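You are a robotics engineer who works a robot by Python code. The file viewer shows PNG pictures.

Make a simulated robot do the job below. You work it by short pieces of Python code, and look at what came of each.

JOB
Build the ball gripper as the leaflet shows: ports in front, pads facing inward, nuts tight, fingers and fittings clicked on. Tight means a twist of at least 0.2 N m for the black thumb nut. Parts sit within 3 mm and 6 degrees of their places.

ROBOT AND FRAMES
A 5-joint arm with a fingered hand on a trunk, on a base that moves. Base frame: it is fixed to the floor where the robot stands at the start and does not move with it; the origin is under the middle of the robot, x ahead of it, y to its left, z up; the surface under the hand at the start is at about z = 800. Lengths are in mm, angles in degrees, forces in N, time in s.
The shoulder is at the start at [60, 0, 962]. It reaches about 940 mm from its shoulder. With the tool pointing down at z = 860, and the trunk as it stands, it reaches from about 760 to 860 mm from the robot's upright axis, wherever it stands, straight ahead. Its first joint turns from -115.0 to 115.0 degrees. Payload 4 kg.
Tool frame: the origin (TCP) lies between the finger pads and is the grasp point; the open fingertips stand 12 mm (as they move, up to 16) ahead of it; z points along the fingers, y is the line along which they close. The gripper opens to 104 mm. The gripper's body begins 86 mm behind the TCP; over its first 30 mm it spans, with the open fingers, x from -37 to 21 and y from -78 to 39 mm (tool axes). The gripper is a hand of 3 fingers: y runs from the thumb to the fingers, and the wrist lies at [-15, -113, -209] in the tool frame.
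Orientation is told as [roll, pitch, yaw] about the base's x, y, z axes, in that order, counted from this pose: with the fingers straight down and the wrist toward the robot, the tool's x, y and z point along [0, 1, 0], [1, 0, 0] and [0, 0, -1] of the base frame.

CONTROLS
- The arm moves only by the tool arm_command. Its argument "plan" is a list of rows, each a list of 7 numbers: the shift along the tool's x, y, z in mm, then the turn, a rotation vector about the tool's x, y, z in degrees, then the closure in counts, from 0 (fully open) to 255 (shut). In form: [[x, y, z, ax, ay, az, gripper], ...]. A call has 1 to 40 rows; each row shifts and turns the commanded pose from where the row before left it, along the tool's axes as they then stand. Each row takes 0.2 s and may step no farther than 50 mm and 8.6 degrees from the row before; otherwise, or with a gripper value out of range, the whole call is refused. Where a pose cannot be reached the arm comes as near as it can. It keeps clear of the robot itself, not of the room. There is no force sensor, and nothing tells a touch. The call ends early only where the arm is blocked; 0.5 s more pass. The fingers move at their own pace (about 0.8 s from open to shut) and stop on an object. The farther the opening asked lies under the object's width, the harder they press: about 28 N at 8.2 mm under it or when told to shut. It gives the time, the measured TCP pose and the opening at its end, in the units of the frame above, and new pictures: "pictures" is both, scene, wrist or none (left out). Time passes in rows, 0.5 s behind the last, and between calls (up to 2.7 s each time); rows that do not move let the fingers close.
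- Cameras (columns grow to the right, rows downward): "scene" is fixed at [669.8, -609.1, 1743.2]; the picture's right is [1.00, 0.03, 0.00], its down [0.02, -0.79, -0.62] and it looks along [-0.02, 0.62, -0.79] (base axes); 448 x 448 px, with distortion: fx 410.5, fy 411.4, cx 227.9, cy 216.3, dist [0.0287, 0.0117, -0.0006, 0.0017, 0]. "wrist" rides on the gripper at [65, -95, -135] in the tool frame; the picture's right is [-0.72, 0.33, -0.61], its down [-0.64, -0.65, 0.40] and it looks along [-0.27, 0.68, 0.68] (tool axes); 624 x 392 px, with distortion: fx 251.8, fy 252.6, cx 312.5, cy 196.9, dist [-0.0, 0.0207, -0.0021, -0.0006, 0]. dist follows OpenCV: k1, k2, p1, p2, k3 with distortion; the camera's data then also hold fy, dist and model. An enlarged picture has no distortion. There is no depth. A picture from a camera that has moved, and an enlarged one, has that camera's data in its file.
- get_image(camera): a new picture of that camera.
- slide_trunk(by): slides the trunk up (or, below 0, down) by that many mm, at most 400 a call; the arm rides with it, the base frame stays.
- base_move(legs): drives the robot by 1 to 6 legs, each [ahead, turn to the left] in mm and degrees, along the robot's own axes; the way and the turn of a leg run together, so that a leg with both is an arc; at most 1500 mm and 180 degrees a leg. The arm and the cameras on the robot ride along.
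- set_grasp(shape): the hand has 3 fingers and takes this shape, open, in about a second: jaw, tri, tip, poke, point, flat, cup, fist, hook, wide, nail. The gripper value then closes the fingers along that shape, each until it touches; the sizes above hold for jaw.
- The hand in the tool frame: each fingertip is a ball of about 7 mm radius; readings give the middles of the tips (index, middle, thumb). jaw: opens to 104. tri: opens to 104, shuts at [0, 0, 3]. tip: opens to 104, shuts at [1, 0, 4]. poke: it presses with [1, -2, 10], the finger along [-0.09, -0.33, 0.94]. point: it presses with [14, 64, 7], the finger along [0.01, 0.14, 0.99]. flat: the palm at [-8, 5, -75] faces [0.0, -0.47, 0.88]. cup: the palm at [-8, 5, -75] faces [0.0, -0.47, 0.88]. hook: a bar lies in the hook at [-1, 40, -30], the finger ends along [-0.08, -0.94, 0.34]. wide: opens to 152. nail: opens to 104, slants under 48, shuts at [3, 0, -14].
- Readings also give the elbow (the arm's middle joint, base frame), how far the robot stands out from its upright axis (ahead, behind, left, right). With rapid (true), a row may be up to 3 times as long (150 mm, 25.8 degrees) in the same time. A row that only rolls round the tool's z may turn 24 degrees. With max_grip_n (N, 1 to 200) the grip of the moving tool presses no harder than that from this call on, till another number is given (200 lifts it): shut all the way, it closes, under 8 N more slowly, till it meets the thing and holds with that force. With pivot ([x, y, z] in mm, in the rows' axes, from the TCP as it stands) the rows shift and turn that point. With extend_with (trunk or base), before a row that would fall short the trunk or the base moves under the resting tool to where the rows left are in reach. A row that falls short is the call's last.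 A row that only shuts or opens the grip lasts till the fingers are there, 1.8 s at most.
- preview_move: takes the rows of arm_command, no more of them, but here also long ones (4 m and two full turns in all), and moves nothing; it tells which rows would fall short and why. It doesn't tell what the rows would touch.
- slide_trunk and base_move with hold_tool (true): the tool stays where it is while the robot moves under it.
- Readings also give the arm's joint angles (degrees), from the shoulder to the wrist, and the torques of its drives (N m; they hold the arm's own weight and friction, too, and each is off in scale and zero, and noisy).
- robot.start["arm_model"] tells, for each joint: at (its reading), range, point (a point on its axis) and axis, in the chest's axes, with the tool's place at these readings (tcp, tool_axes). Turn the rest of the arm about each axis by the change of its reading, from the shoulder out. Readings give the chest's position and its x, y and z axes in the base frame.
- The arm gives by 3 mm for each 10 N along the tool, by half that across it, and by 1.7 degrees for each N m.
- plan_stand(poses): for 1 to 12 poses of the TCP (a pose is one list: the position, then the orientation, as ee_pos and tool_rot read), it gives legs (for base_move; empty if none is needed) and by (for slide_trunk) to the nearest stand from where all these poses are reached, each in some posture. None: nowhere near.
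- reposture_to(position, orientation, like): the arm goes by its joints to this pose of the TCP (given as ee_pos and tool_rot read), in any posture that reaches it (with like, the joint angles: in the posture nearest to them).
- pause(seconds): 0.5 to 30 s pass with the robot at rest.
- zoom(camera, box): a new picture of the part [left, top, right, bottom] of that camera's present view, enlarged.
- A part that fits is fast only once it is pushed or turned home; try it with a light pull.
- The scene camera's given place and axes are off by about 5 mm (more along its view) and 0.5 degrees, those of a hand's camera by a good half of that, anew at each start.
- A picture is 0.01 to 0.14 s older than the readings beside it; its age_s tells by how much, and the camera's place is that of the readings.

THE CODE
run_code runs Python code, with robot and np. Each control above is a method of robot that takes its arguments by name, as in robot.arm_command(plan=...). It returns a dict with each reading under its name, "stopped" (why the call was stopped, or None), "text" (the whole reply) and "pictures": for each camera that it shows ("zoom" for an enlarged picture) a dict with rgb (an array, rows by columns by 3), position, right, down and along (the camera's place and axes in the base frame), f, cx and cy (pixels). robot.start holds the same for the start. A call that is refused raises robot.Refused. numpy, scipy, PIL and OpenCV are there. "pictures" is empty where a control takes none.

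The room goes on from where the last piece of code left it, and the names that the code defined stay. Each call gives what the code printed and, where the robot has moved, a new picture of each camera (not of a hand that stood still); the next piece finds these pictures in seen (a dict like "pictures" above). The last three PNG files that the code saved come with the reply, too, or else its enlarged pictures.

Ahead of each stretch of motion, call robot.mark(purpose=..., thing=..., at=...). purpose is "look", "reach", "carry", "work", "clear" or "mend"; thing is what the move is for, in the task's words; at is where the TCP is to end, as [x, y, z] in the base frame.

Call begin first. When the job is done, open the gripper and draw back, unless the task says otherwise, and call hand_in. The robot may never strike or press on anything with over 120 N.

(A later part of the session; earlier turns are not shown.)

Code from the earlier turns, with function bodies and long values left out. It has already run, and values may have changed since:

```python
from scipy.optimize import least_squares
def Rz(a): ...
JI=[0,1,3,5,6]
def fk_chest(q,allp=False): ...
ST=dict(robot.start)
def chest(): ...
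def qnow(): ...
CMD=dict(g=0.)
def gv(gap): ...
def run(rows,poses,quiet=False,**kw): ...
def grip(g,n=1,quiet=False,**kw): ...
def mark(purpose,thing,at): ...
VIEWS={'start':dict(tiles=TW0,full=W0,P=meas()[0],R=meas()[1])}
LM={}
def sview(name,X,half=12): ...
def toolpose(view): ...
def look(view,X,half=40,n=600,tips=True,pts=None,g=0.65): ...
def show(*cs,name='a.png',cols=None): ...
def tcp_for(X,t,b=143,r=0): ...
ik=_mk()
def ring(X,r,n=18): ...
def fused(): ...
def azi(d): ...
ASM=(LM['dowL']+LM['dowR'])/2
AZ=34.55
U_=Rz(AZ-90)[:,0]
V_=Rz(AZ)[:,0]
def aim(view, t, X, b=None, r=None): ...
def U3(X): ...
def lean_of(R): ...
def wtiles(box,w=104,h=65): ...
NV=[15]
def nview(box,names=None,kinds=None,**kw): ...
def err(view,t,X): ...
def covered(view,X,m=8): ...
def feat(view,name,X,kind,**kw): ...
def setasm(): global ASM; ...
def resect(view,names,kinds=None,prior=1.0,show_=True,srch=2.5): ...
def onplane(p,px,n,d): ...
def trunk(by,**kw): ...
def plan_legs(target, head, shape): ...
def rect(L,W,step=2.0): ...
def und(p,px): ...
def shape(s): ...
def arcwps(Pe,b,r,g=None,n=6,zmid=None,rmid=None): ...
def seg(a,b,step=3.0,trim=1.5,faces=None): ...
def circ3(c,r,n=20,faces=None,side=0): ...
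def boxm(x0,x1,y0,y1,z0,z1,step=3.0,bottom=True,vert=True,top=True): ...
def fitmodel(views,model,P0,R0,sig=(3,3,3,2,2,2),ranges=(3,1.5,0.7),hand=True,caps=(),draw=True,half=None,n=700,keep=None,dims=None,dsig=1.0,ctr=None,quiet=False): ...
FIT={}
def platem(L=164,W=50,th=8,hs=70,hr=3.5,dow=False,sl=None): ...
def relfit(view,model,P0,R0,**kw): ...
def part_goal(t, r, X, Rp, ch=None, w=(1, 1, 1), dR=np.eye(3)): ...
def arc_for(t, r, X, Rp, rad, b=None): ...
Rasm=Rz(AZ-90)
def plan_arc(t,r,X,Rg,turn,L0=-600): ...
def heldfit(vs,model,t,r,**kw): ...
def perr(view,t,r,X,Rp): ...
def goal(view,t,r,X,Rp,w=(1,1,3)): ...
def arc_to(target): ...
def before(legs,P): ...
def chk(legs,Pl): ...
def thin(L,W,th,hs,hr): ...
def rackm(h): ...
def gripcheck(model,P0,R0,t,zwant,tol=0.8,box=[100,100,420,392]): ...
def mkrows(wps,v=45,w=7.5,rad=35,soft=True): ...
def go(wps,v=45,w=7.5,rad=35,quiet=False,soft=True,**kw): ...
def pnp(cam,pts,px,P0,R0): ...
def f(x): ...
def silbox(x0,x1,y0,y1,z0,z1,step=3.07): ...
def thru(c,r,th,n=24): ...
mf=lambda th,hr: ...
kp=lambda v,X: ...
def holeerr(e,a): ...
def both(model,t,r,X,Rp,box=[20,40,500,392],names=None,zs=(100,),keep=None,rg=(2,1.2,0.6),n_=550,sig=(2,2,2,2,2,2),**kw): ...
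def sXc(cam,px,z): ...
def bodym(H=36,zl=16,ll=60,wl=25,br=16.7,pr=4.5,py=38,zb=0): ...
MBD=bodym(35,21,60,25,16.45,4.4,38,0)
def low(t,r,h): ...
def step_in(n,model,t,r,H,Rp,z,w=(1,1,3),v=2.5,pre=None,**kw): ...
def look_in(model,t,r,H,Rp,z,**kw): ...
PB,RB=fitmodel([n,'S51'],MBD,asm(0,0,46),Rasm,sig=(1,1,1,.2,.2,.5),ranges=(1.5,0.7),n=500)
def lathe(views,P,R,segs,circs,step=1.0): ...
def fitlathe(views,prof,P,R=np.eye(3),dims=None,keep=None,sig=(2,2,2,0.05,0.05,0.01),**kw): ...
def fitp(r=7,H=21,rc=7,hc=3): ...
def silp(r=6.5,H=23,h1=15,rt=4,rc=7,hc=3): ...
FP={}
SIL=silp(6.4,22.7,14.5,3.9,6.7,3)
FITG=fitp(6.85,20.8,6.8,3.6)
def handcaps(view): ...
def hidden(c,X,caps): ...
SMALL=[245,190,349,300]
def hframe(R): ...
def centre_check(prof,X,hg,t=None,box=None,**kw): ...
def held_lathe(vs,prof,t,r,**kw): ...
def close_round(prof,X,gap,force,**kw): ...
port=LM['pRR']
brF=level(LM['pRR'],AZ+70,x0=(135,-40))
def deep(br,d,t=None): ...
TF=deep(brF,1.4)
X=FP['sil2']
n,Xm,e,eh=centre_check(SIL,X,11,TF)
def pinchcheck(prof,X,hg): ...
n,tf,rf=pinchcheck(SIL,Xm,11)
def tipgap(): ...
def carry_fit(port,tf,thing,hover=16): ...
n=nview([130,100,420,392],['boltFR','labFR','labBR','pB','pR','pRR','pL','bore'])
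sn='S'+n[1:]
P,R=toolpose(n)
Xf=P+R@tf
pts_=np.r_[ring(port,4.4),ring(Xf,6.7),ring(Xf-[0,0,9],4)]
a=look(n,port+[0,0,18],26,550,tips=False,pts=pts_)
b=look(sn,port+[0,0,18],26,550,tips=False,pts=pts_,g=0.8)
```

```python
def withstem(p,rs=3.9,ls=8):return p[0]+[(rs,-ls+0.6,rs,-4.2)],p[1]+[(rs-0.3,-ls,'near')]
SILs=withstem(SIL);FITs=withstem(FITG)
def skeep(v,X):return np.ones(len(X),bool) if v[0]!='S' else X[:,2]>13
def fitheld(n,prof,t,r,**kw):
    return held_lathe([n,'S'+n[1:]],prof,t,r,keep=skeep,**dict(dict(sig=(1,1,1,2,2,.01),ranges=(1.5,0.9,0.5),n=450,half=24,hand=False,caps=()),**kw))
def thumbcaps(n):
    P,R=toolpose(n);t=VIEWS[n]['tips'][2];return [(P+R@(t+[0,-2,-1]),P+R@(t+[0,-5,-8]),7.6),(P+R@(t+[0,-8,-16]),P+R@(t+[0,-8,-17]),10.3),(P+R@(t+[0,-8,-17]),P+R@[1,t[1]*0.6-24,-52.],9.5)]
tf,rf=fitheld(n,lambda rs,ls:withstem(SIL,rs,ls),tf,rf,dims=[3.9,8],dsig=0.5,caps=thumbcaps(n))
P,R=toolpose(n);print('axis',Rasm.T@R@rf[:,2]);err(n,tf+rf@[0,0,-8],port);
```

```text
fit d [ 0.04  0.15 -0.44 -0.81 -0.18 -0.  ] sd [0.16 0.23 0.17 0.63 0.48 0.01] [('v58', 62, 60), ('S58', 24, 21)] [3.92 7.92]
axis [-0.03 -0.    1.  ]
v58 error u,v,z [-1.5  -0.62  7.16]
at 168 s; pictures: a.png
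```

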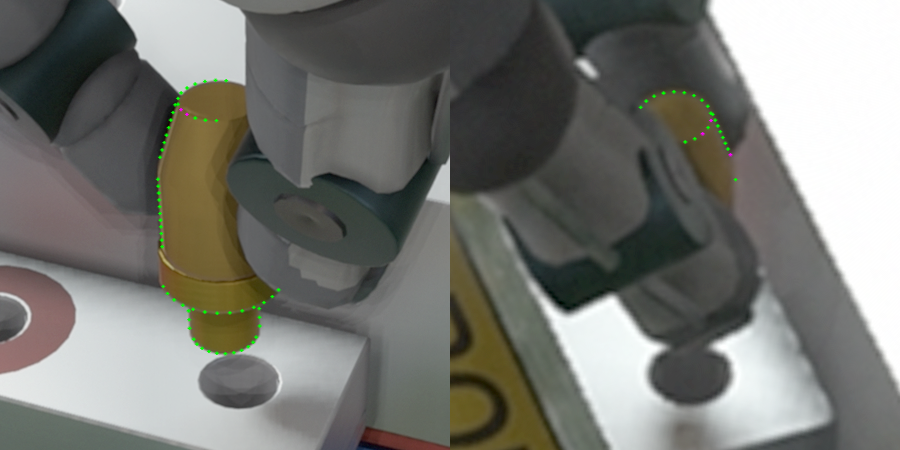

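```python
def upright(n,r):
    P,R=toolpose(n);dR=R@CMD['R'].T
    s=least_squares(lambda x:(dR@ik(CMD['P'],*x)[1]@r[:,2])[:2],[CMD['b'],CMD['r']]);return s.x
PN=['boltFR','labFR','labBR','pB','pR','pL','bore'];PBOX=[150,110,400,345]
def lookfit(prof,t,r,port,ls=8,names=None):
    n=nview(PBOX,names or PN);sview('S'+n[1:],[port,port+[0,0,35]],12)
    t,r=fitheld(n,prof,t,r,caps=thumbcaps(n),quiet=True);P,R=toolpose(n);print('axis',Rasm.T@R@r[:,2],'grip pt',t+r@[0,0,11],'tq',ST['joint torques']);return n,t,r,err(n,t+r@[0,0,-ls],port)
def servo_fit(n,prof,t,r,port,names=None,tol=0.45):
    x=upright(n,r)
    go([(aim(n,t+r@[0,0,-8],port+[0,0,1.5],*x),*x)],v=3,quiet=True);n,t,r,e=lookfit(prof,t,r,port,names=names)
    if np.hypot(*e[:2])>tol:
        go([(aim(n,t+r@[0,0,-8],port+[0,0,0.7]),)],v=3,quiet=True);n,t,r,e=lookfit(prof,t,r,port,names=names)
    return n,t,r,e
n,tf,rf,e=servo_fit(n,SILs,tf,rf,port)
if np.hypot(*e[:2])<0.7:
    mark('work','silencer fitting',CMD['P']-[0,0,9])
    go([(aim(n,tf+rf@[0,0,-8],port+[0,0,-6]),)],v=2.5);n,tf,rf,e=lookfit(SIL,tf,rf,port)
```

```text
resect [ 0.04 -0.03 -0.48 -0.02 -0.06  0.08] {'boltFR': 0.16, 'labFR': 0.23, 'labBR': 0.09, 'pB': 0.16, 'pR': 0.12, 'pL': 0.12, 'bore': 0.16}
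axis [-0.  0.  1.] grip pt [ 1.45 -1.25  3.44] tq [-0.05, -18.38, 0.36, -5.01, 0.06, -0.73, 0.03]
v59 error u,v,z [ 0.89 -0.92  0.72]
resect [ 0.16  0.42 -0.51  0.01 -0.02  0.01] {'boltFR': 0.09, 'labFR': 0.2, 'labBR': 0.11, 'pB': 0.13, 'pR': 0.11, 'pL': 0.04, 'bore': 0.28}
axis [-0. -0.  1.] grip pt [ 1.38 -1.16  3.57] tq [0.56, -17.53, 0.49, -5.7, 0.04, -0.63, 0.02]
v60 error u,v,z [-0.43  1.01  1.87]
at 170 s; pictures: scene, wrist, a.png
```

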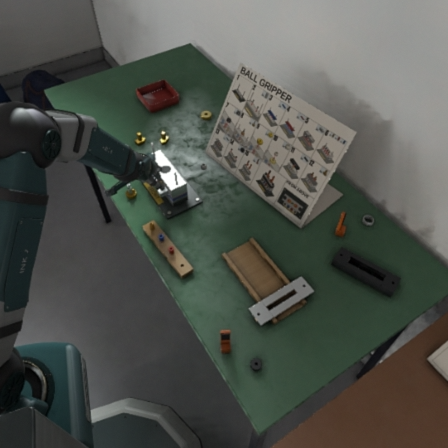

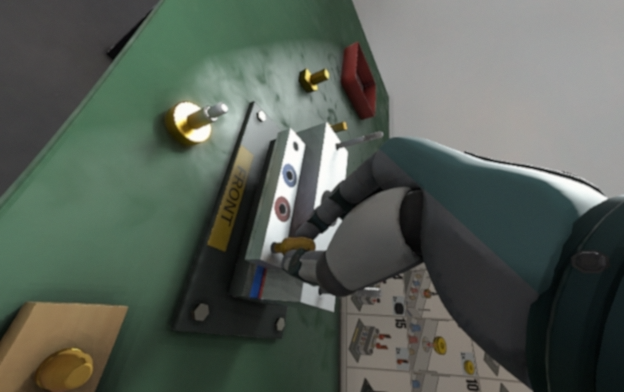

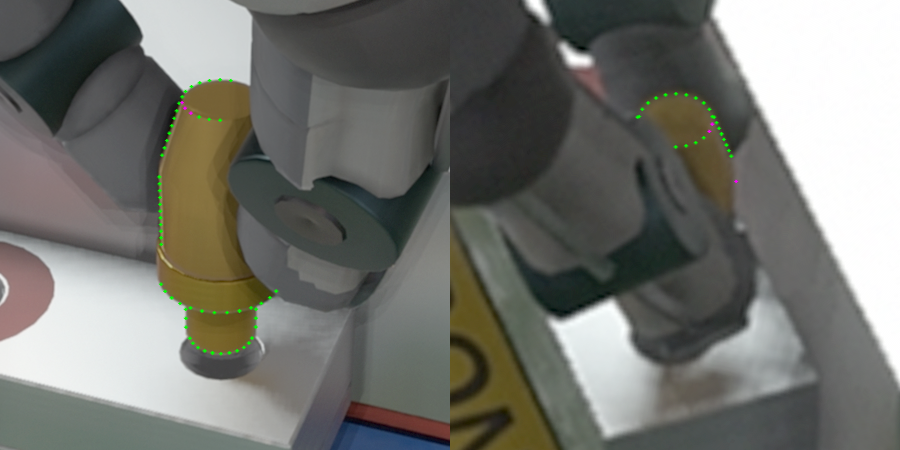

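```python
n,tf,rf,e=lookfit(SILs,tf,rf,port)
def nudge(d,hold=1,v=2.5,**kw):
    rows,poses=mkrows([(CMD['P']+d,)],v=v,soft=False);rows+=[[0,0,0,0,0,0,CMD['g']]]*hold;poses+=[poses[-1]]*hold;return run(rows,poses,True,**kw)
nudge(Rasm@(-(e-[0,0,0.3])*[0.7,0.7,1]))
n,tf,rf,e=lookfit(SILs,tf,rf,port)
if np.hypot(*e[:2])<0.7:
    mark('work','silencer fitting',CMD['P']-[0,0,9])
    nudge(Rasm@(-(e-[0,0,-6])*[0.7,0.7,1]),hold=0);n,tf,rf,e=lookfit(SIL,tf,rf,port)
```

```text
resect [ 0.16  0.42 -0.5   0.01 -0.02  0.01] {'boltFR': 0.09, 'labFR': 0.2, 'labBR': 0.11, 'pB': 0.13, 'pR': 0.12, 'pL': 0.04, 'bore': 0.28}
axis [-0. -0.  1.] grip pt [ 1.37 -1.14  3.58] tq [0.56, -17.53, 0.49, -5.7, 0.04, -0.63, 0.02]
v61 error u,v,z [-0.43  1.03  1.86]
resect [-0.69  0.77  0.53  0.01 -0.02  0.03] {'boltFR': 0.18, 'labFR': 0.18, 'labBR': 0.09, 'pB': 0.12, 'pR': 0.11, 'pL': 0.08, 'bore': 0.18}
axis [-0. -0.  1.] grip pt [ 1.48 -1.27  3.38] tq [0.4, -17.72, 0.11, -5.46, 0.12, -0.76, 0.0]
v62 error u,v,z [-0.44  1.1  -0.27]
at 170 s; pictures: scene, wrist, a.png
```

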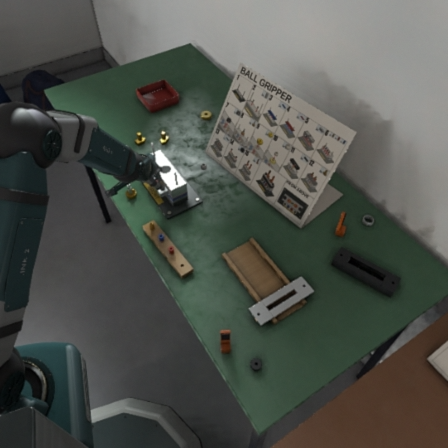

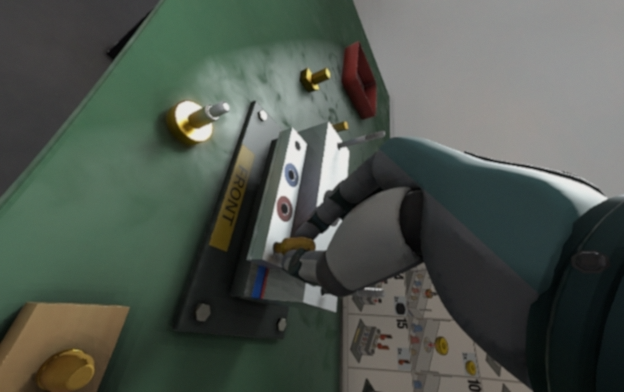

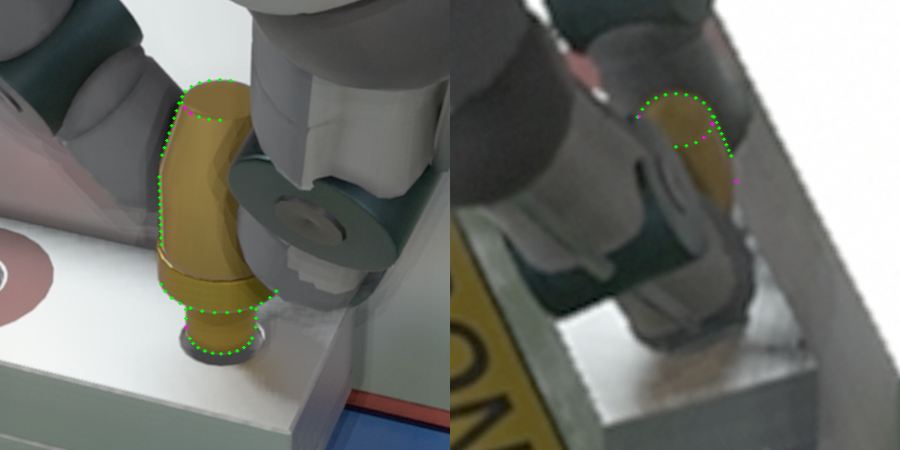

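```python
mark('work','silencer fitting',CMD['P']-[0,0,9])
nudge(Rasm@[0.3,-0.9,-0.2],hold=0)
nudge(np.array([0,0,-2.5]),hold=0,v=1.5)
n,tf,rf,e=lookfit(SIL,tf,rf,port)
```

```text
resect [ 0.12  0.51 -0.89  0.01 -0.02  0.01] {'boltFR': 0.05, 'labFR': 0.18, 'labBR': 0.1, 'pB': 0.14, 'pR': 0.1, 'pL': 0.03, 'bore': 0.15}
axis [-0.01 -0.01  1.  ] grip pt [ 0.93 -1.25  3.  ] tq [-0.88, -15.63, 0.42, -4.13, 0.02, -0.21, 0.12]
v63 error u,v,z [ 0.31 -0.17 -0.92]
at 172 s; pictures: scene, wrist, a.png
```

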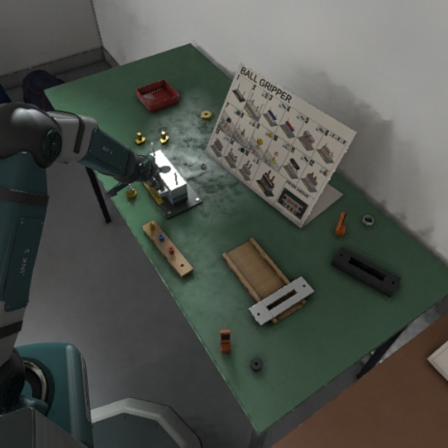

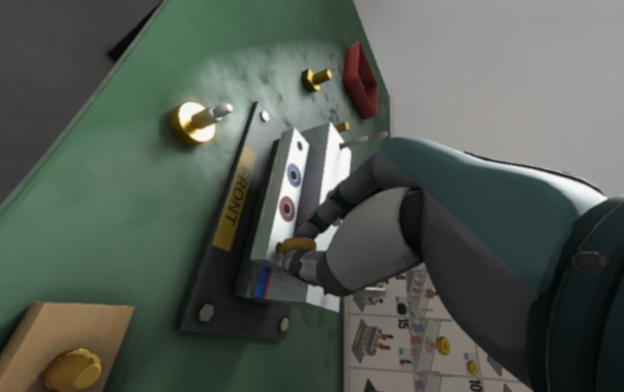

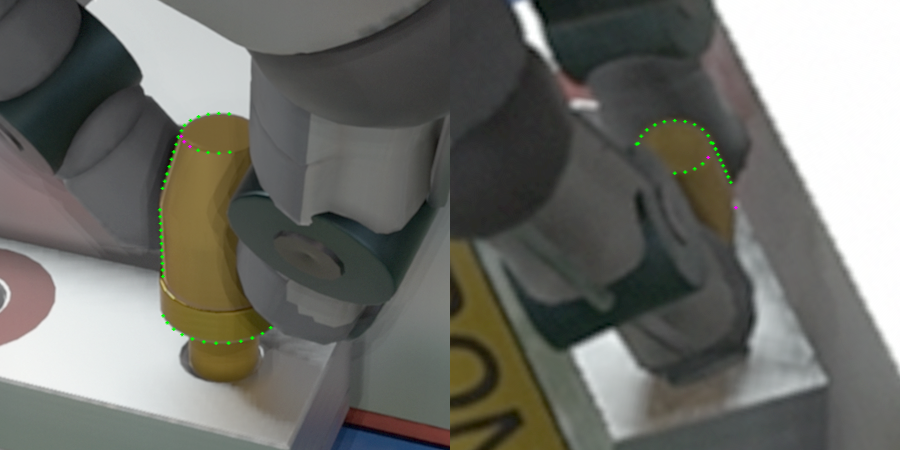

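```python
nudge(Rasm@[-0.3,0.35,-0.3],hold=0)
nudge(np.array([0,0,-2.5]),hold=0,v=1.5)
n,tf,rf,e=lookfit(SIL,tf,rf,port)
```

```text
resect [-0.04 -0.04 -0.44 -0.01 -0.04  0.04] {'boltFR': 0.13, 'labFR': 0.17, 'labBR': 0.07, 'pB': 0.11, 'pR': 0.08, 'pL': 0.04, 'bore': 0.86}
axis [-0.01 -0.01  1.  ] grip pt [ 1.43 -1.38  3.26] tq [0.13, -17.81, 0.19, -5.4, 0.03, -0.68, 0.06]
v64 error u,v,z [-0.5   0.02 -5.36]
at 173 s; pictures: scene, wrist, a.png
```

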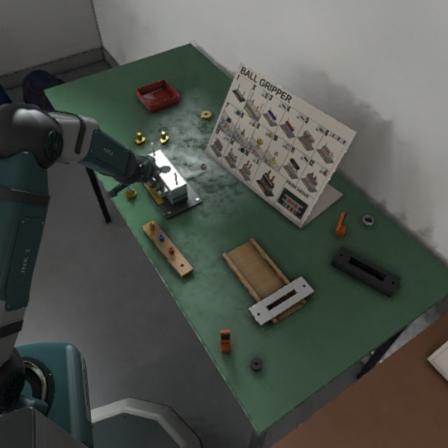

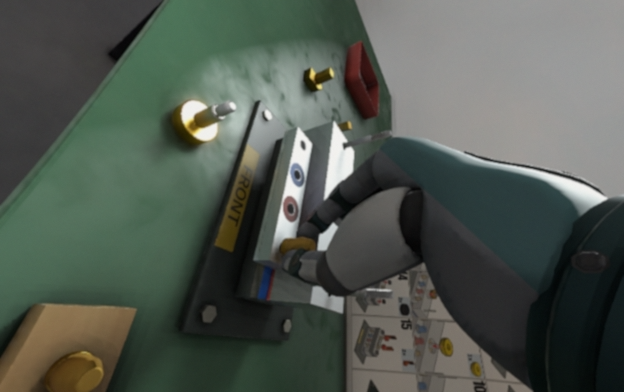

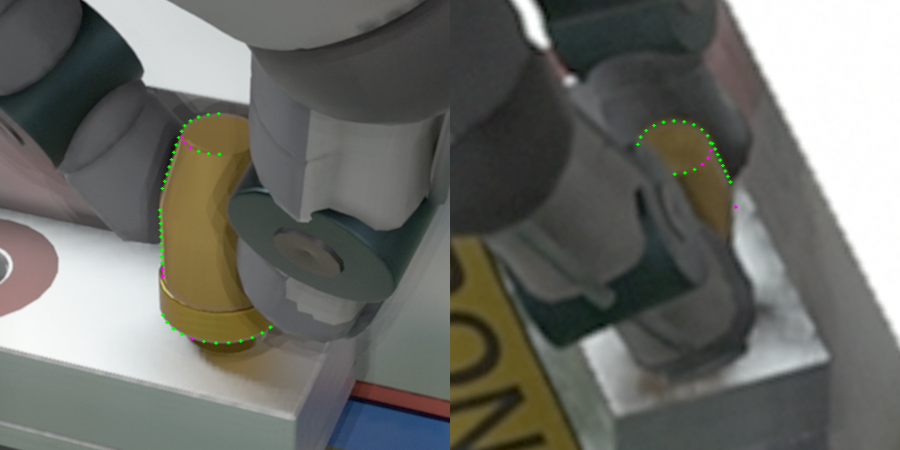

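```python
def tq():return np.array(ST['joint torques'])[JI]
def force(t0):
    q=qnow();p0,_=fk_chest(q);Jm=np.array([(fk_chest(q+0.01*e)[0]-p0)/np.radians(0.01)/1000 for e in np.eye(5)])
    w=1/np.array([0.3,0.35,0.25,0.06,0.04]);F=np.linalg.lstsq(Jm*w[:,None],-(tq()-t0)*w,rcond=None)[0];return Rasm.T@Rz(chest()[1])@F
T0q=tq()
for dz in (2.8,2.0,2.0):
    nudge(np.array([0,0,-dz]),hold=0,v=1.5);print('force on hand',force(T0q),ST['fingertips'])
    n,tf,rf,e=lookfit(SIL,tf,rf,port)
    if force(T0q)[2]>11:break
```

```text
force on hand [-0.66  0.79 -0.67] [[1.0, 9.9, 3.6], [-8.9, -2.2, -58.9], [1.2, -11.8, 2.7]]
resect [ 0.6   0.61 -0.55 -0.   -0.02  0.01] {'boltFR': 0.1, 'labFR': 0.19, 'labBR': 0.11, 'pB': 0.11, 'pR': 0.05, 'pL': 0.0, 'bore': 1.08}
axis [-0.01 -0.01  1.  ] grip pt [ 1.35 -1.4   3.13] tq [-0.04, -17.94, 0.17, -5.28, 0.04, -0.55, 0.02]
v65 error u,v,z [-0.23 -0.   -7.92]
force on hand [ 0.57 -0.28  3.42] [[1.0, 9.9, 3.6], [-8.9, -2.2, -58.9], [-0.6, -12.0, 3.1]]
resect [ 0.55 -0.35 -0.2  -0.   -0.02  0.03] {'boltFR': 0.15, 'labFR': 0.17, 'labBR': 0.09, 'pB': 0.1, 'pR': 0.08, 'pL': 0.05, 'bore': 1.52}
axis [-0.   -0.01  1.  ] grip pt [ 1.09 -1.37  2.93] tq [0.08, -15.85, 0.13, -4.25, 0.06, -0.36, 0.11]
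v66 error u,v,z [-0.52  0.2  -8.53]
force on hand [ 0.41 -0.34  6.1 ] [[1.0, 9.9, 3.6], [-8.9, -2.2, -58.9], [-0.6, -12.0, 3.1]]
resect [-0.05  0.33  0.24  0.02  0.01  0.01] {'boltFR': 0.12, 'labFR': 0.17, 'labBR': 0.12, 'pB': 0.09, 'pR': 0.08, 'pL': 0.06, 'bore': 1.28}
axis [ 0.   -0.01  1.  ] grip pt [ 0.76 -1.34  2.47] tq [0.02, -14.15, 0.3, -3.19, 0.06, 0.01, 0.07]
v67 error u,v,z [-0.5   0.64 -8.99]
at 175 s; pictures: scene, wrist, a.png
```

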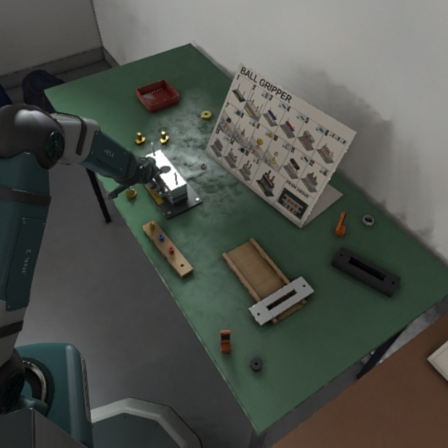

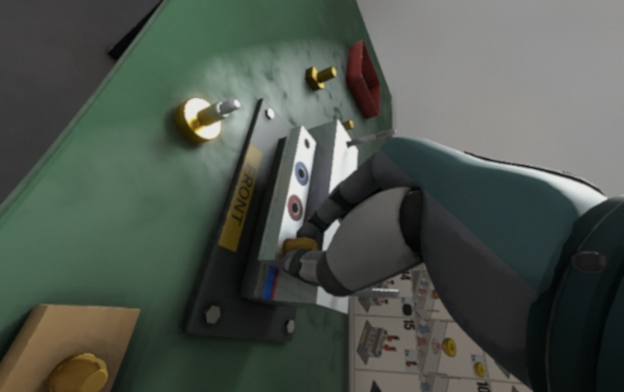

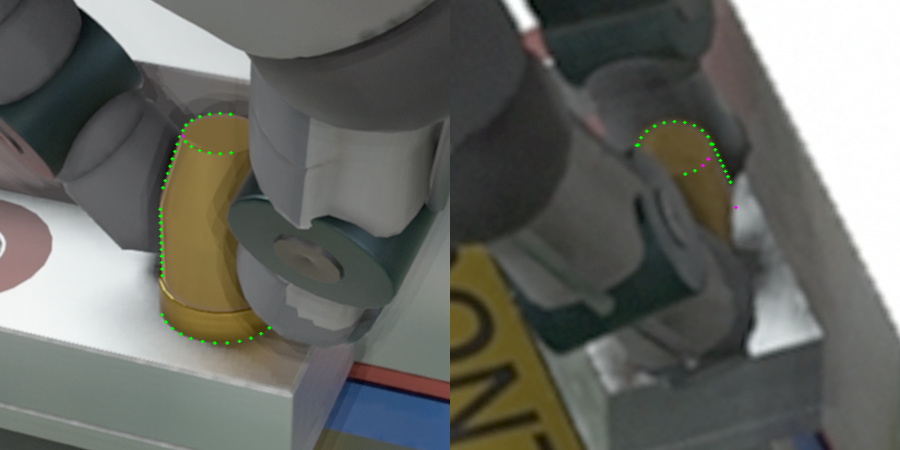

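```python
nudge(np.array([0,0,-2.8]),hold=0,v=1.5);print('force on hand',force(T0q),ST['fingertips'])
n,tf,rf,e=lookfit(SIL,tf,rf,port)
nudge(np.array([0,0,9.0]),hold=0,v=3);print('force on hand',force(T0q),ST['fingertips'])
n,tf,rf,e=lookfit(SIL,tf,rf,port)
```

```text
force on hand [0.34 0.98 8.13] [[1.0, 9.9, 3.6], [-8.9, -2.2, -58.9], [-0.6, -12.0, 3.1]]
resect [-0.59  0.54 -0.24  0.03  0.04 -0.02] {'boltFR': 0.09, 'labFR': 0.17, 'labBR': 0.14, 'pB': 0.09, 'pR': 0.08, 'pL': 0.05, 'bore': 3.97}
axis [ 0.01 -0.02  1.  ] grip pt [ 0.47 -1.49  1.8 ] tq [-0.42, -12.54, 0.16, -2.44, 0.07, 0.55, 0.14]
v68 error u,v,z [-0.54  0.63 -8.93]
force on hand [ 0.1   4.44 -4.33] [[1.0, 9.9, 3.6], [-8.9, -2.2, -58.9], [1.2, -12.3, 3.7]]
resect [ 0.47 -0.31 -0.21  0.    0.    0.01] {'boltFR': 0.16, 'labFR': 0.18, 'labBR': 0.12, 'pB': 0.1, 'pR': 0.1, 'pL': 0.05, 'bore': 1.53}
axis [ 0.   -0.01  1.  ] grip pt [ 1.26 -1.76  3.09] tq [-1.79, -19.7, 0.19, -5.52, 0.08, -0.63, 0.17]
v69 error u,v,z [-0.39  0.18 -8.71]
at 177 s; pictures: scene, wrist, a.png
```

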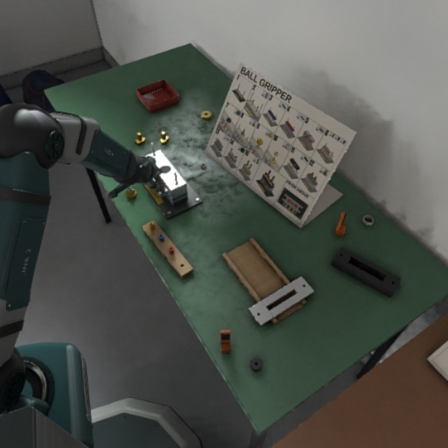

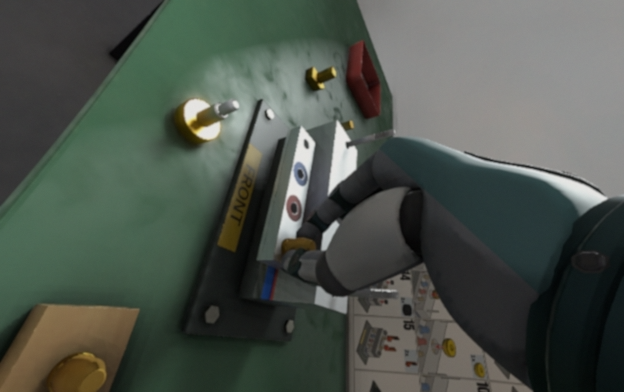

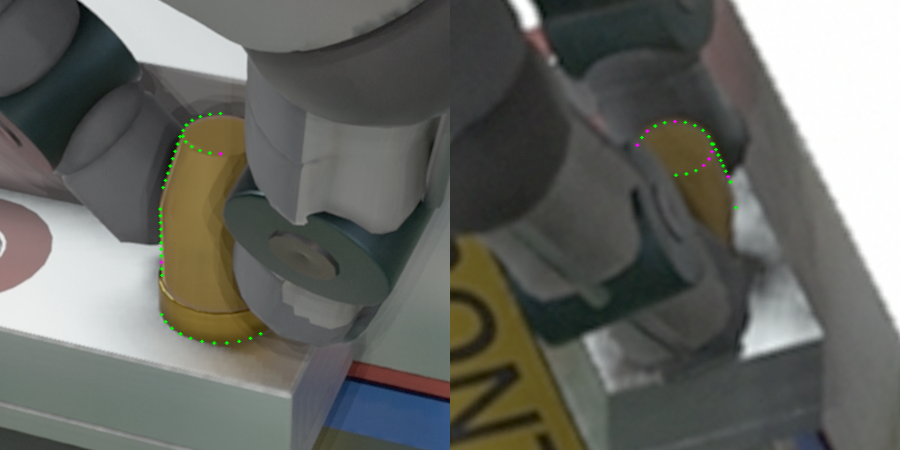

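```python
nudge(Rasm@[0,1.3,0.3],hold=0);print('force on hand',force(T0q),ST['fingertips'])
n,tf,rf,e=lookfit(SIL,tf,rf,port)
```

```text
force on hand [ 0.88  1.3  -5.4 ] [[1.0, 9.9, 3.6], [-8.9, -2.2, -58.9], [1.2, -12.3, 3.7]]
resect [ 0.07  0.17 -0.85 -0.   -0.01  0.04] {'boltFR': 0.11, 'labFR': 0.27, 'labBR': 0.22, 'pB': 0.15, 'pR': 0.23, 'pL': 0.1, 'bore': 2.46}
axis [ 0.   -0.01  1.  ] grip pt [ 1.78 -2.11  3.43] tq [-0.91, -21.14, 0.16, -6.99, 0.01, -1.36, 0.07]
v70 error u,v,z [-0.67  0.55 -9.06]
at 178 s; pictures: scene, wrist, a.png
```

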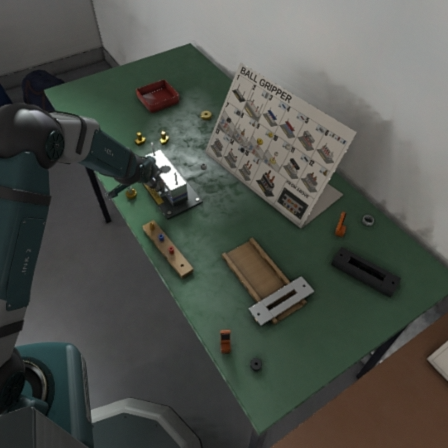

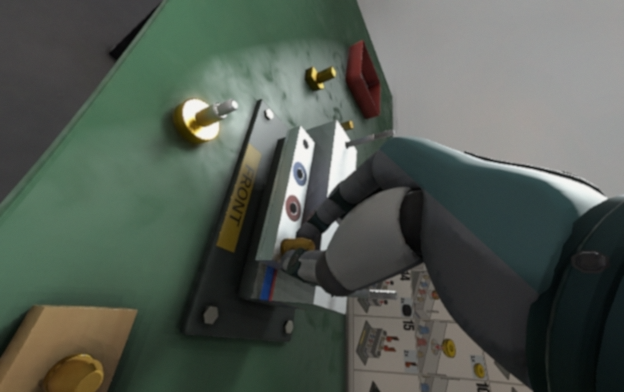

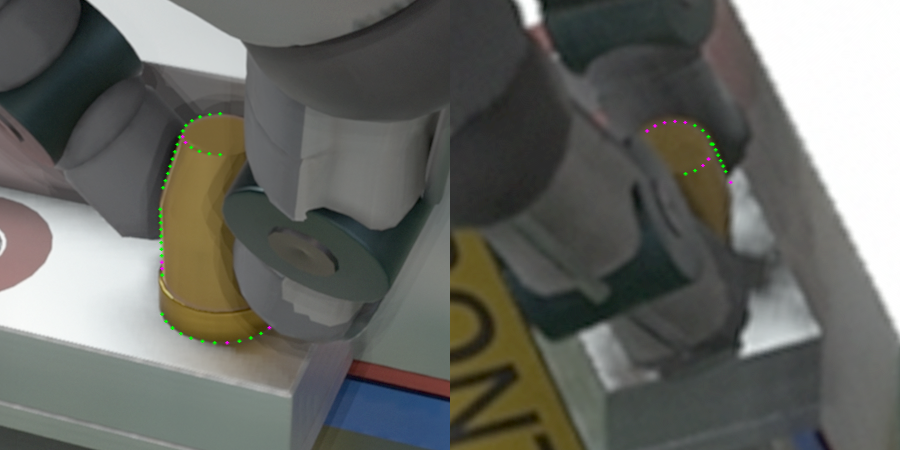

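```python
def refresh_holder(keys):
    NV[0]+=1;sn=f'S{NV[0]}';sview(sn,[FP[k]+[0,0,10] for k in keys],12)
    for k in keys:
        X0=FP[k];FP[k]=fitlathe([sn],SIL if k[0]=='s' else FITG,X0,sig=(2,2,.01,.01,.01,.01),ranges=(2,1.2,0.7),draw=False,quiet=True)[0];print(k,FP[k]-X0)
def fetch_fit(k,hg,thing,prof):
    X=FP[k];Q=tcp_for(X+[0,0,hg],TF,*brF)+[0.2,0.5,0.3]
    P0=CMD['P'].copy();mark('clear','fitting',P0+[0,0,30]);grip(gv(19),quiet=True)
    mark('reach',thing,Q)
    go([(P0+[0,0,28],),(P0-40*V_+35*U_+[0,0,45],None,None,gv(22)),(Q+[0,0,55],*brF,gv(22)),(Q,)],v=40,rad=22)
    n,Xm,e,eh=centre_check(prof,X,hg,TF)
    if abs(eh[0])>0.8 or abs(eh[1])>1.5 or abs(eh[2])>1.5:
        nudge(e*0.85,hold=0);n,Xm,e,eh=centre_check(prof,X,hg,TF)
    return n,Xm,e,eh
refresh_holder(['red','blue','sil1'])
n,Xm,e,eh=fetch_fit('red',13.5,'red fitting',FITG)
if abs(eh[0])<1.0:
    grip(255,max_grip_n=9);n,tf,rf=pinchcheck(FITG,Xm,13.5);print(tf+rf@[0,0,13.5])
```

```text
red [-0.18  0.13  0.  ]
blue [-0.12  0.09  0.  ]
sil1 [-0.06  0.   -0.  ]
t 181.5 P [505.    0.7 833.2] uv [285.82 416.33] P-cmd [-0.67  0.96 -0.43] rot err [ 0.01 -0.12 -0.02] gap 21.9 tips [[-0.6, 18.2, 3.5], [-8.3, -3.3, -48.6], [0.3, -19.3, 3.2]] stop None
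fit d [-0.63 -0.77 -0.48  0.   -0.   -0.  ] sd [0.37 0.39 0.42 0.01 0.01 0.01] [('v72', 67, 46)] 
part minus pinch (left, ahead, up) [-0.57 -2.56 -0.4 ]
fit d [-0.6  -0.44 -0.38 -0.   -0.    0.  ] sd [0.37 0.38 0.4  0.01 0.01 0.01] [('v73', 73, 48)] 
part minus pinch (left, ahead, up) [-0.77 -0.51  0.94]
t 183.3 P [506.   -2.  832.5] uv [288.61 415.62] P-cmd [-0.32  0.4  -0.78] rot err [-0.09 -0.13  0.14] gap 10.9 tips [[0.4, 9.9, 4.2], [-7.9, -4.2, -52.3], [1.6, -12.4, 2.5]] stop None
fit d [ 0.45 -1.84 -0.23 -0.65 -1.34 -0.  ] sd [0.39 0.44 0.42 0.81 0.59 0.01] [('v74', 51, 37)] 
[ 0.85 -1.75  2.34]
at 183 s; pictures: scene, wrist, a.png
```

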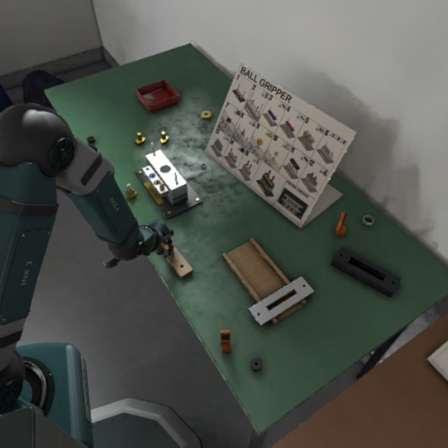

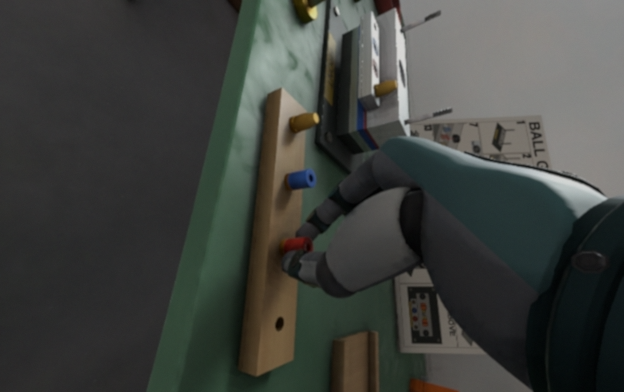

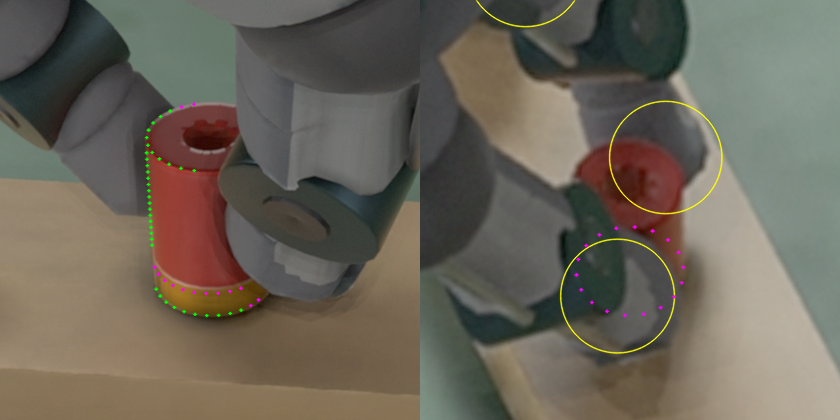

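```python
FITG=fitp(6.9,20.8,6.85,3.1);FITs=withstem(FITG);TIP=np.array([0.3,-1.2,3.2]);TF=deep(brF,1.3)
port=LM['pR'];carry_fit(port,tf,'red fitting',hover=14)
PN=['boltFR','labFR','labBR','labFL','boltFL','pB','pL']
PBOX=[150,80,400,360]
n,tf,rf,e=lookfit(FITs,tf,rf,port)
x=upright(n,rf);print(x-[CMD['b'],CMD['r']])
go([(aim(n,tf+rf@[0,0,-8],port+[0,0,1.5],*x),*x)],v=3,w=1.5,quiet=True);n,tf,rf,e=lookfit(FITs,tf,rf,port)
```

```text
t 186.9 P [442.1 213.2 892. ] uv [ 75.13 485.04] P-cmd [0.02 2.23 1.3 ] rot err [-0.16 -0.17  0.15] gap 10.9 tips [[0.4, 9.9, 4.2], [-8.9, -3.0, -57.6], [1.6, -12.4, 2.5]] stop None
resect [ 0.07  0.41 -0.23  0.01  0.01 -0.02] {'labFR': 0.04, 'labBR': 0.1, 'labFL': 0.26, 'boltFL': 0.08, 'pB': 0.93, 'pL': 0.76}
axis [-0.04 -0.02  1.  ] grip pt [ 1.92 -2.2   4.15] tq [0.19, -18.83, 0.14, -5.68, 0.13, -0.75, 0.02]
v75 error u,v,z [-1.83  0.62  6.65]
[-0.76  3.33]
resect [-0.61  0.37 -0.62  0.    0.02 -0.02] {'labFR': 0.04, 'labBR': 0.11, 'labFL': 0.28, 'boltFL': 0.1, 'pB': 0.91, 'pL': 0.74}
axis [-0.01 -0.01  1.  ] grip pt [ 1.88 -2.15  4.32] tq [0.16, -18.89, 0.03, -5.75, 0.09, -0.65, 0.0]
v76 error u,v,z [ 0.65 -0.68  0.76]
at 188 s; pictures: scene, wrist, a.png
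```

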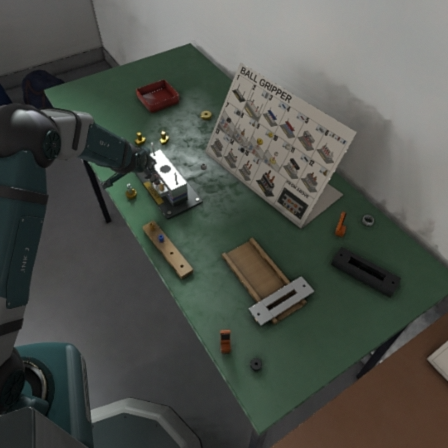

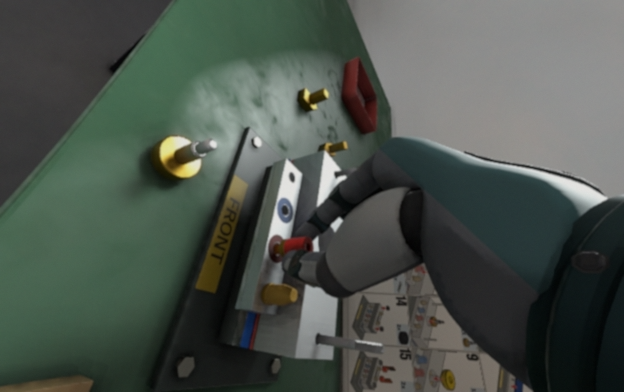

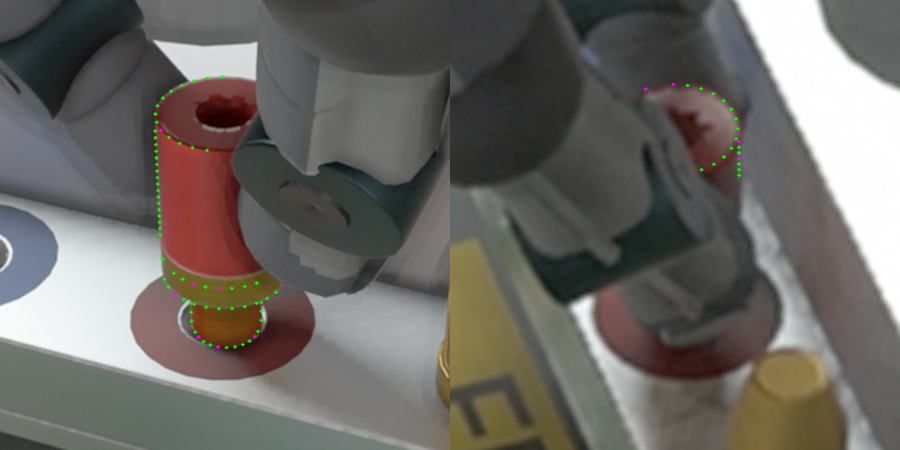

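```python
FITG=fitp(6.9,20.8,6.85,4.1);FITs=withstem(FITG)
BN=['boltFR','labFR','labBR','labFL','labBL','boltFL','boltBR']
def setbody(P,R):
    global PB,RB
    PB,RB=P,R
    for k,x_ in (('pL',-48),('pB',-16),('pR',16),('pRR',48)):LM[k]=PB+RB@[x_,-38,-21]
    LM['bore']=PB.copy()
def refbody(n,caps=(),draw=False):
    P,R=fitmodel([n],MBD,PB,RB,sig=(0.7,0.7,0.15,.1,.1,.4),ranges=(1.5,0.8,0.5),draw=draw,caps=caps,quiet=True,n=700);setbody(P,R);print('body',Rasm.T@(PB-ASM),azi(RB[:,0])-AZ+90)
def lookfit(prof,t,r,pk,ls=8,body=True):
    n=nview([140,90,400,392],['boltFR','labFR','labBR','labFL','boltFL']);sview('S'+n[1:],[LM[pk],LM[pk]+[0,0,35]],12)
    P,R=toolpose(n)
    if body:refbody(n,caps=[(P+R@(t+r@[0,0,-8]),P+R@(t+r@[0,0,-4]),4.5),(P+R@(t+r@[0,0,4]),P+R@(t+r@[0,0,18]),8)]+[(LM[k]+[0,0,3],LM[k]+[0,0,19],8) for k in DONE])
    t,r=fitheld(n,prof,t,r,caps=thumbcaps(n),quiet=True);print('axis',Rasm.T@R@r[:,2],'grip pt',t+r@[0,0,11]);return n,t,r,err(n,t+r@[0,0,-ls],LM[pk])
DONE=['pRR']
n,tf,rf,e=lookfit(FITs,tf,rf,'pR')
```

```text
resect [-0.61  0.35 -0.61  0.01  0.02 -0.04] {'boltFR': 0.06, 'labFR': 0.09, 'labBR': 0.1, 'labFL': 0.27, 'boltFL': 0.11}
body [-0.01  0.93 46.53] -0.32285463320076246
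axis [-0.01 -0.01  1.  ] grip pt [ 1.82 -2.14  4.28]
v77 error u,v,z [ 1.22 -1.44  0.64]
at 188 s; pictures: a.png
```

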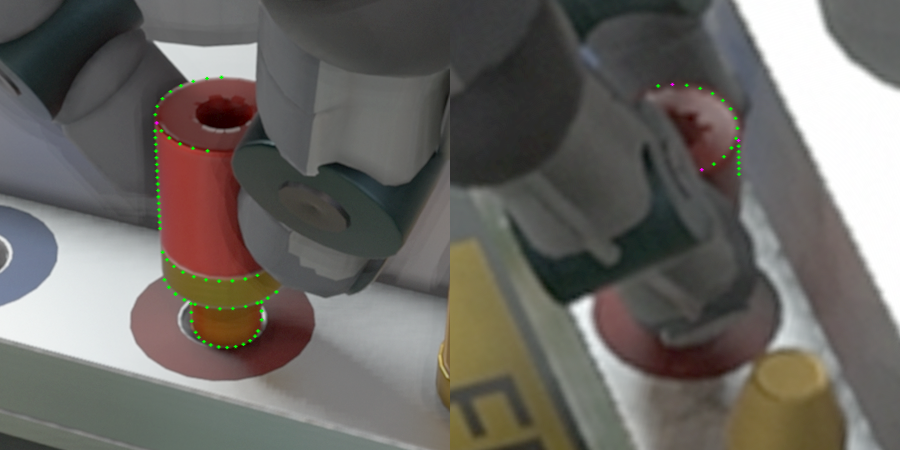

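```python
def feed(n,prof,t,r,e,pk,thing,tries=5):
    T0=tq();mark('work',thing,CMD['P']-[0,0,e[2]+9])
    for i in range(tries):
        h=np.hypot(*e[:2]);F=force(T0)
        if e[2]<-3:break
        if h>0.75 and e[2]>0.2:d=np.r_[-0.75*e[:2],-(e[2]-0.3)]
        else:d=np.r_[-0.7*e[:2],-(max(e[2],0)+2.2) if F[2]<3.5 else -0.3]
        nudge(Rasm@d,hold=0,v=1.6);n,t,r,e=lookfit(prof if e[2]+d[2]>-0.5 else (prof[0][:-1],prof[1][:-1]),t,r,pk,body=False);print('force',force(T0))
    return n,t,r,e,T0
def press_pull(prof,t,r,e,pk,T0):
    nudge(np.array([0,0,-(8+e[2])-5.5]),hold=0,v=2.2);F=force(T0);print('press',F)
    n,t,r,e1=lookfit(prof,t,r,pk,body=False)
    nudge(Rasm@np.r_[0.2*F[:2],0]+[0,0,0.62*F[2]+2.0],hold=0,v=3);F=force(T0);print('pull',F)
    n,t,r,e2=lookfit(prof,t,r,pk,body=False);return n,t,r,e2,F
n,tf,rf,e,T0q=feed(n,FITs,tf,rf,e,'pR','red fitting')
if e[2]<-3:n,tf,rf,e,F=press_pull(FITG,tf,rf,e,'pR',T0q)
```

```text
resect [ 0.72  0.11 -0.49 -0.   -0.   -0.05] {'boltFR': 0.05, 'labFR': 0.08, 'labBR': 0.09, 'labFL': 0.3, 'boltFL': 0.09}
axis [-0.01 -0.01  1.  ] grip pt [ 1.8  -2.09  4.28]
v78 error u,v,z [-0.41 -0.3  -0.47]
force [-0.5   0.13 -0.76]
resect [-0.03  0.14  0.04  0.02  0.02 -0.05] {'boltFR': 0.06, 'labFR': 0.08, 'labBR': 0.1, 'labFL': 0.31, 'boltFL': 0.06}
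axis [-0.01 -0.03  1.  ] grip pt [ 2.   -2.    4.62]
v79 error u,v,z [ 0.29 -0.3  -2.2 ]
force [ 0.86 -1.05  1.08]
resect [ 0.35  0.26 -0.11 -0.    0.   -0.02] {'boltFR': 0.04, 'labFR': 0.09, 'labBR': 0.09, 'labFL': 0.29, 'boltFL': 0.11}
axis [-0.01 -0.03  1.  ] grip pt [ 2.1  -2.08  4.49]
v80 error u,v,z [ 0.38 -0.19 -3.46]
force [ 0.47 -1.76  1.5 ]
press [ 1.33 -2.02  9.02]
resect [ 0.14  0.65 -0.01 -0.    0.   -0.04] {'boltFR': 0.05, 'labFR': 0.09, 'labBR': 0.11, 'labFL': 0.29, 'boltFL': 0.11}
axis [-0.   -0.02  1.  ] grip pt [ 1.49 -2.07  2.47]
v81 error u,v,z [ 0.15  0.55 -8.31]
pull [-2.38  1.56 -1.55]
resect [ 0.07  0.55 -0.11  0.    0.01 -0.06] {'boltFR': 0.08, 'labFR': 0.11, 'labBR': 0.11, 'labFL': 0.33, 'boltFL': 0.1}
axis [-0.   -0.02  1.  ] grip pt [ 1.87 -1.79  4.19]
v82 error u,v,z [ 0.58 -0.22 -8.12]
at 193 s; pictures: scene, wrist, a.png
```

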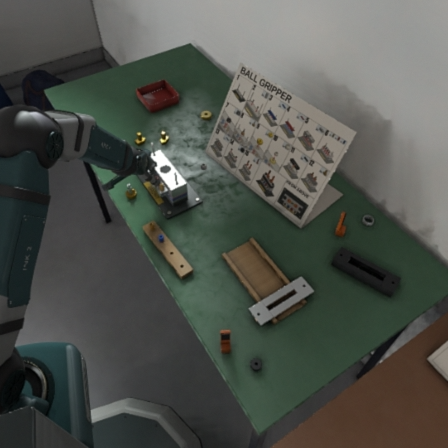

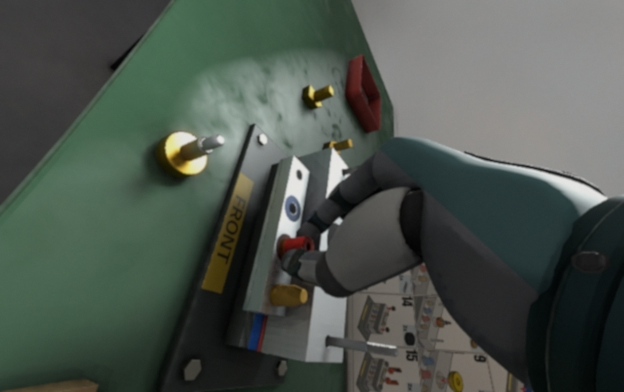

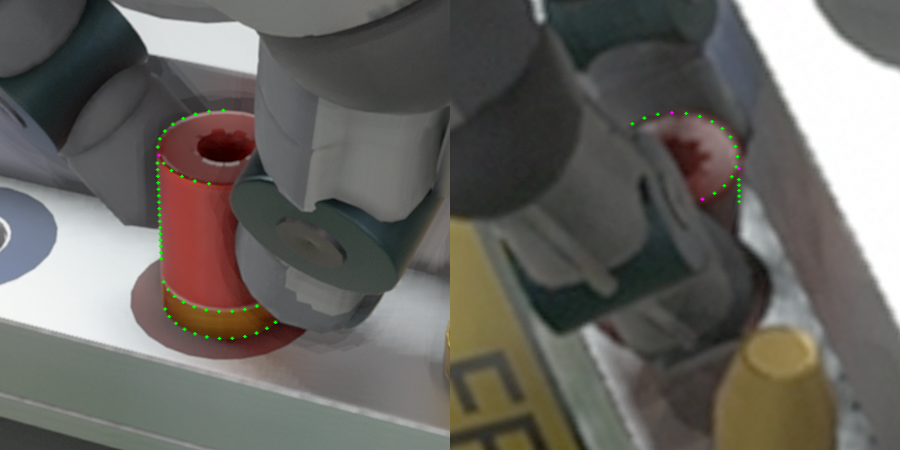

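```python
nudge(Rasm@np.r_[0.3*F[:2],1.6],hold=0);F=force(T0q);print('pull',F)
n,tf,rf,e=lookfit(FITG,tf,rf,'pR',body=False)
```

```text
pull [ 0.44  1.95 -2.76]
resect [ 0.65  0.16 -0.45 -0.02 -0.01 -0.01] {'boltFR': 0.03, 'labFR': 0.09, 'labBR': 0.09, 'labFL': 0.27, 'boltFL': 0.16}
axis [-0.   -0.02  1.  ] grip pt [ 1.71 -1.89  4.83]
v83 error u,v,z [ 0.44 -0.35 -8.06]
at 194 s; pictures: scene, wrist, a.png
```

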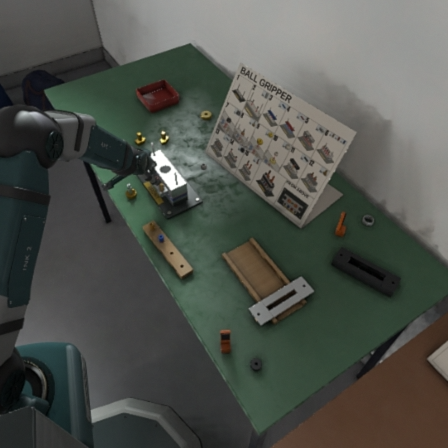

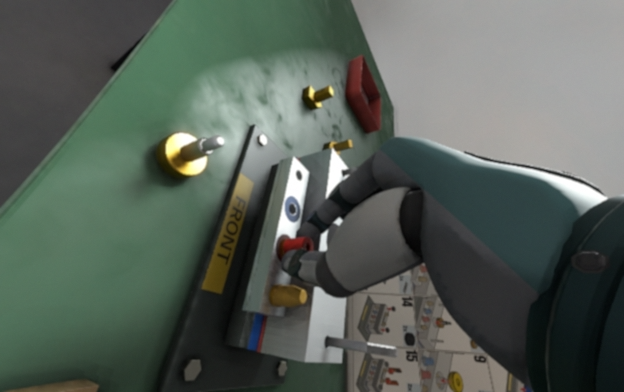

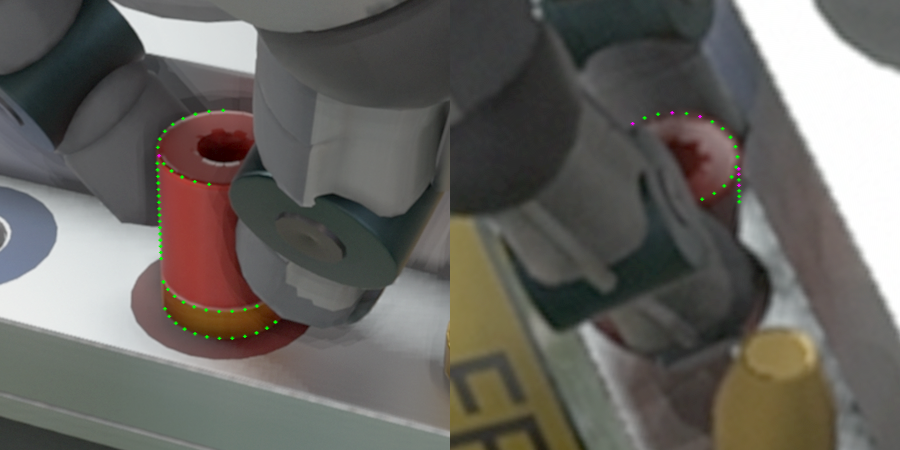

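```python
nudge(Rasm@[0.15,0.7,1.3],hold=0);F=force(T0q);print('pull',F)
n,tf,rf,e=lookfit(FITG,tf,rf,'pR',body=False)
```

```text
pull [ 0.36  0.51 -4.61]
resect [ 0.12  0.8   0.28 -0.02 -0.01  0.01] {'boltFR': 0.05, 'labFR': 0.08, 'labBR': 0.09, 'labFL': 0.26, 'boltFL': 0.18}
axis [-0.   -0.01  1.  ] grip pt [ 2.3  -2.33  4.98]
v84 error u,v,z [ 0.44 -0.19 -7.33]
at 194 s; pictures: scene, wrist, a.png
```

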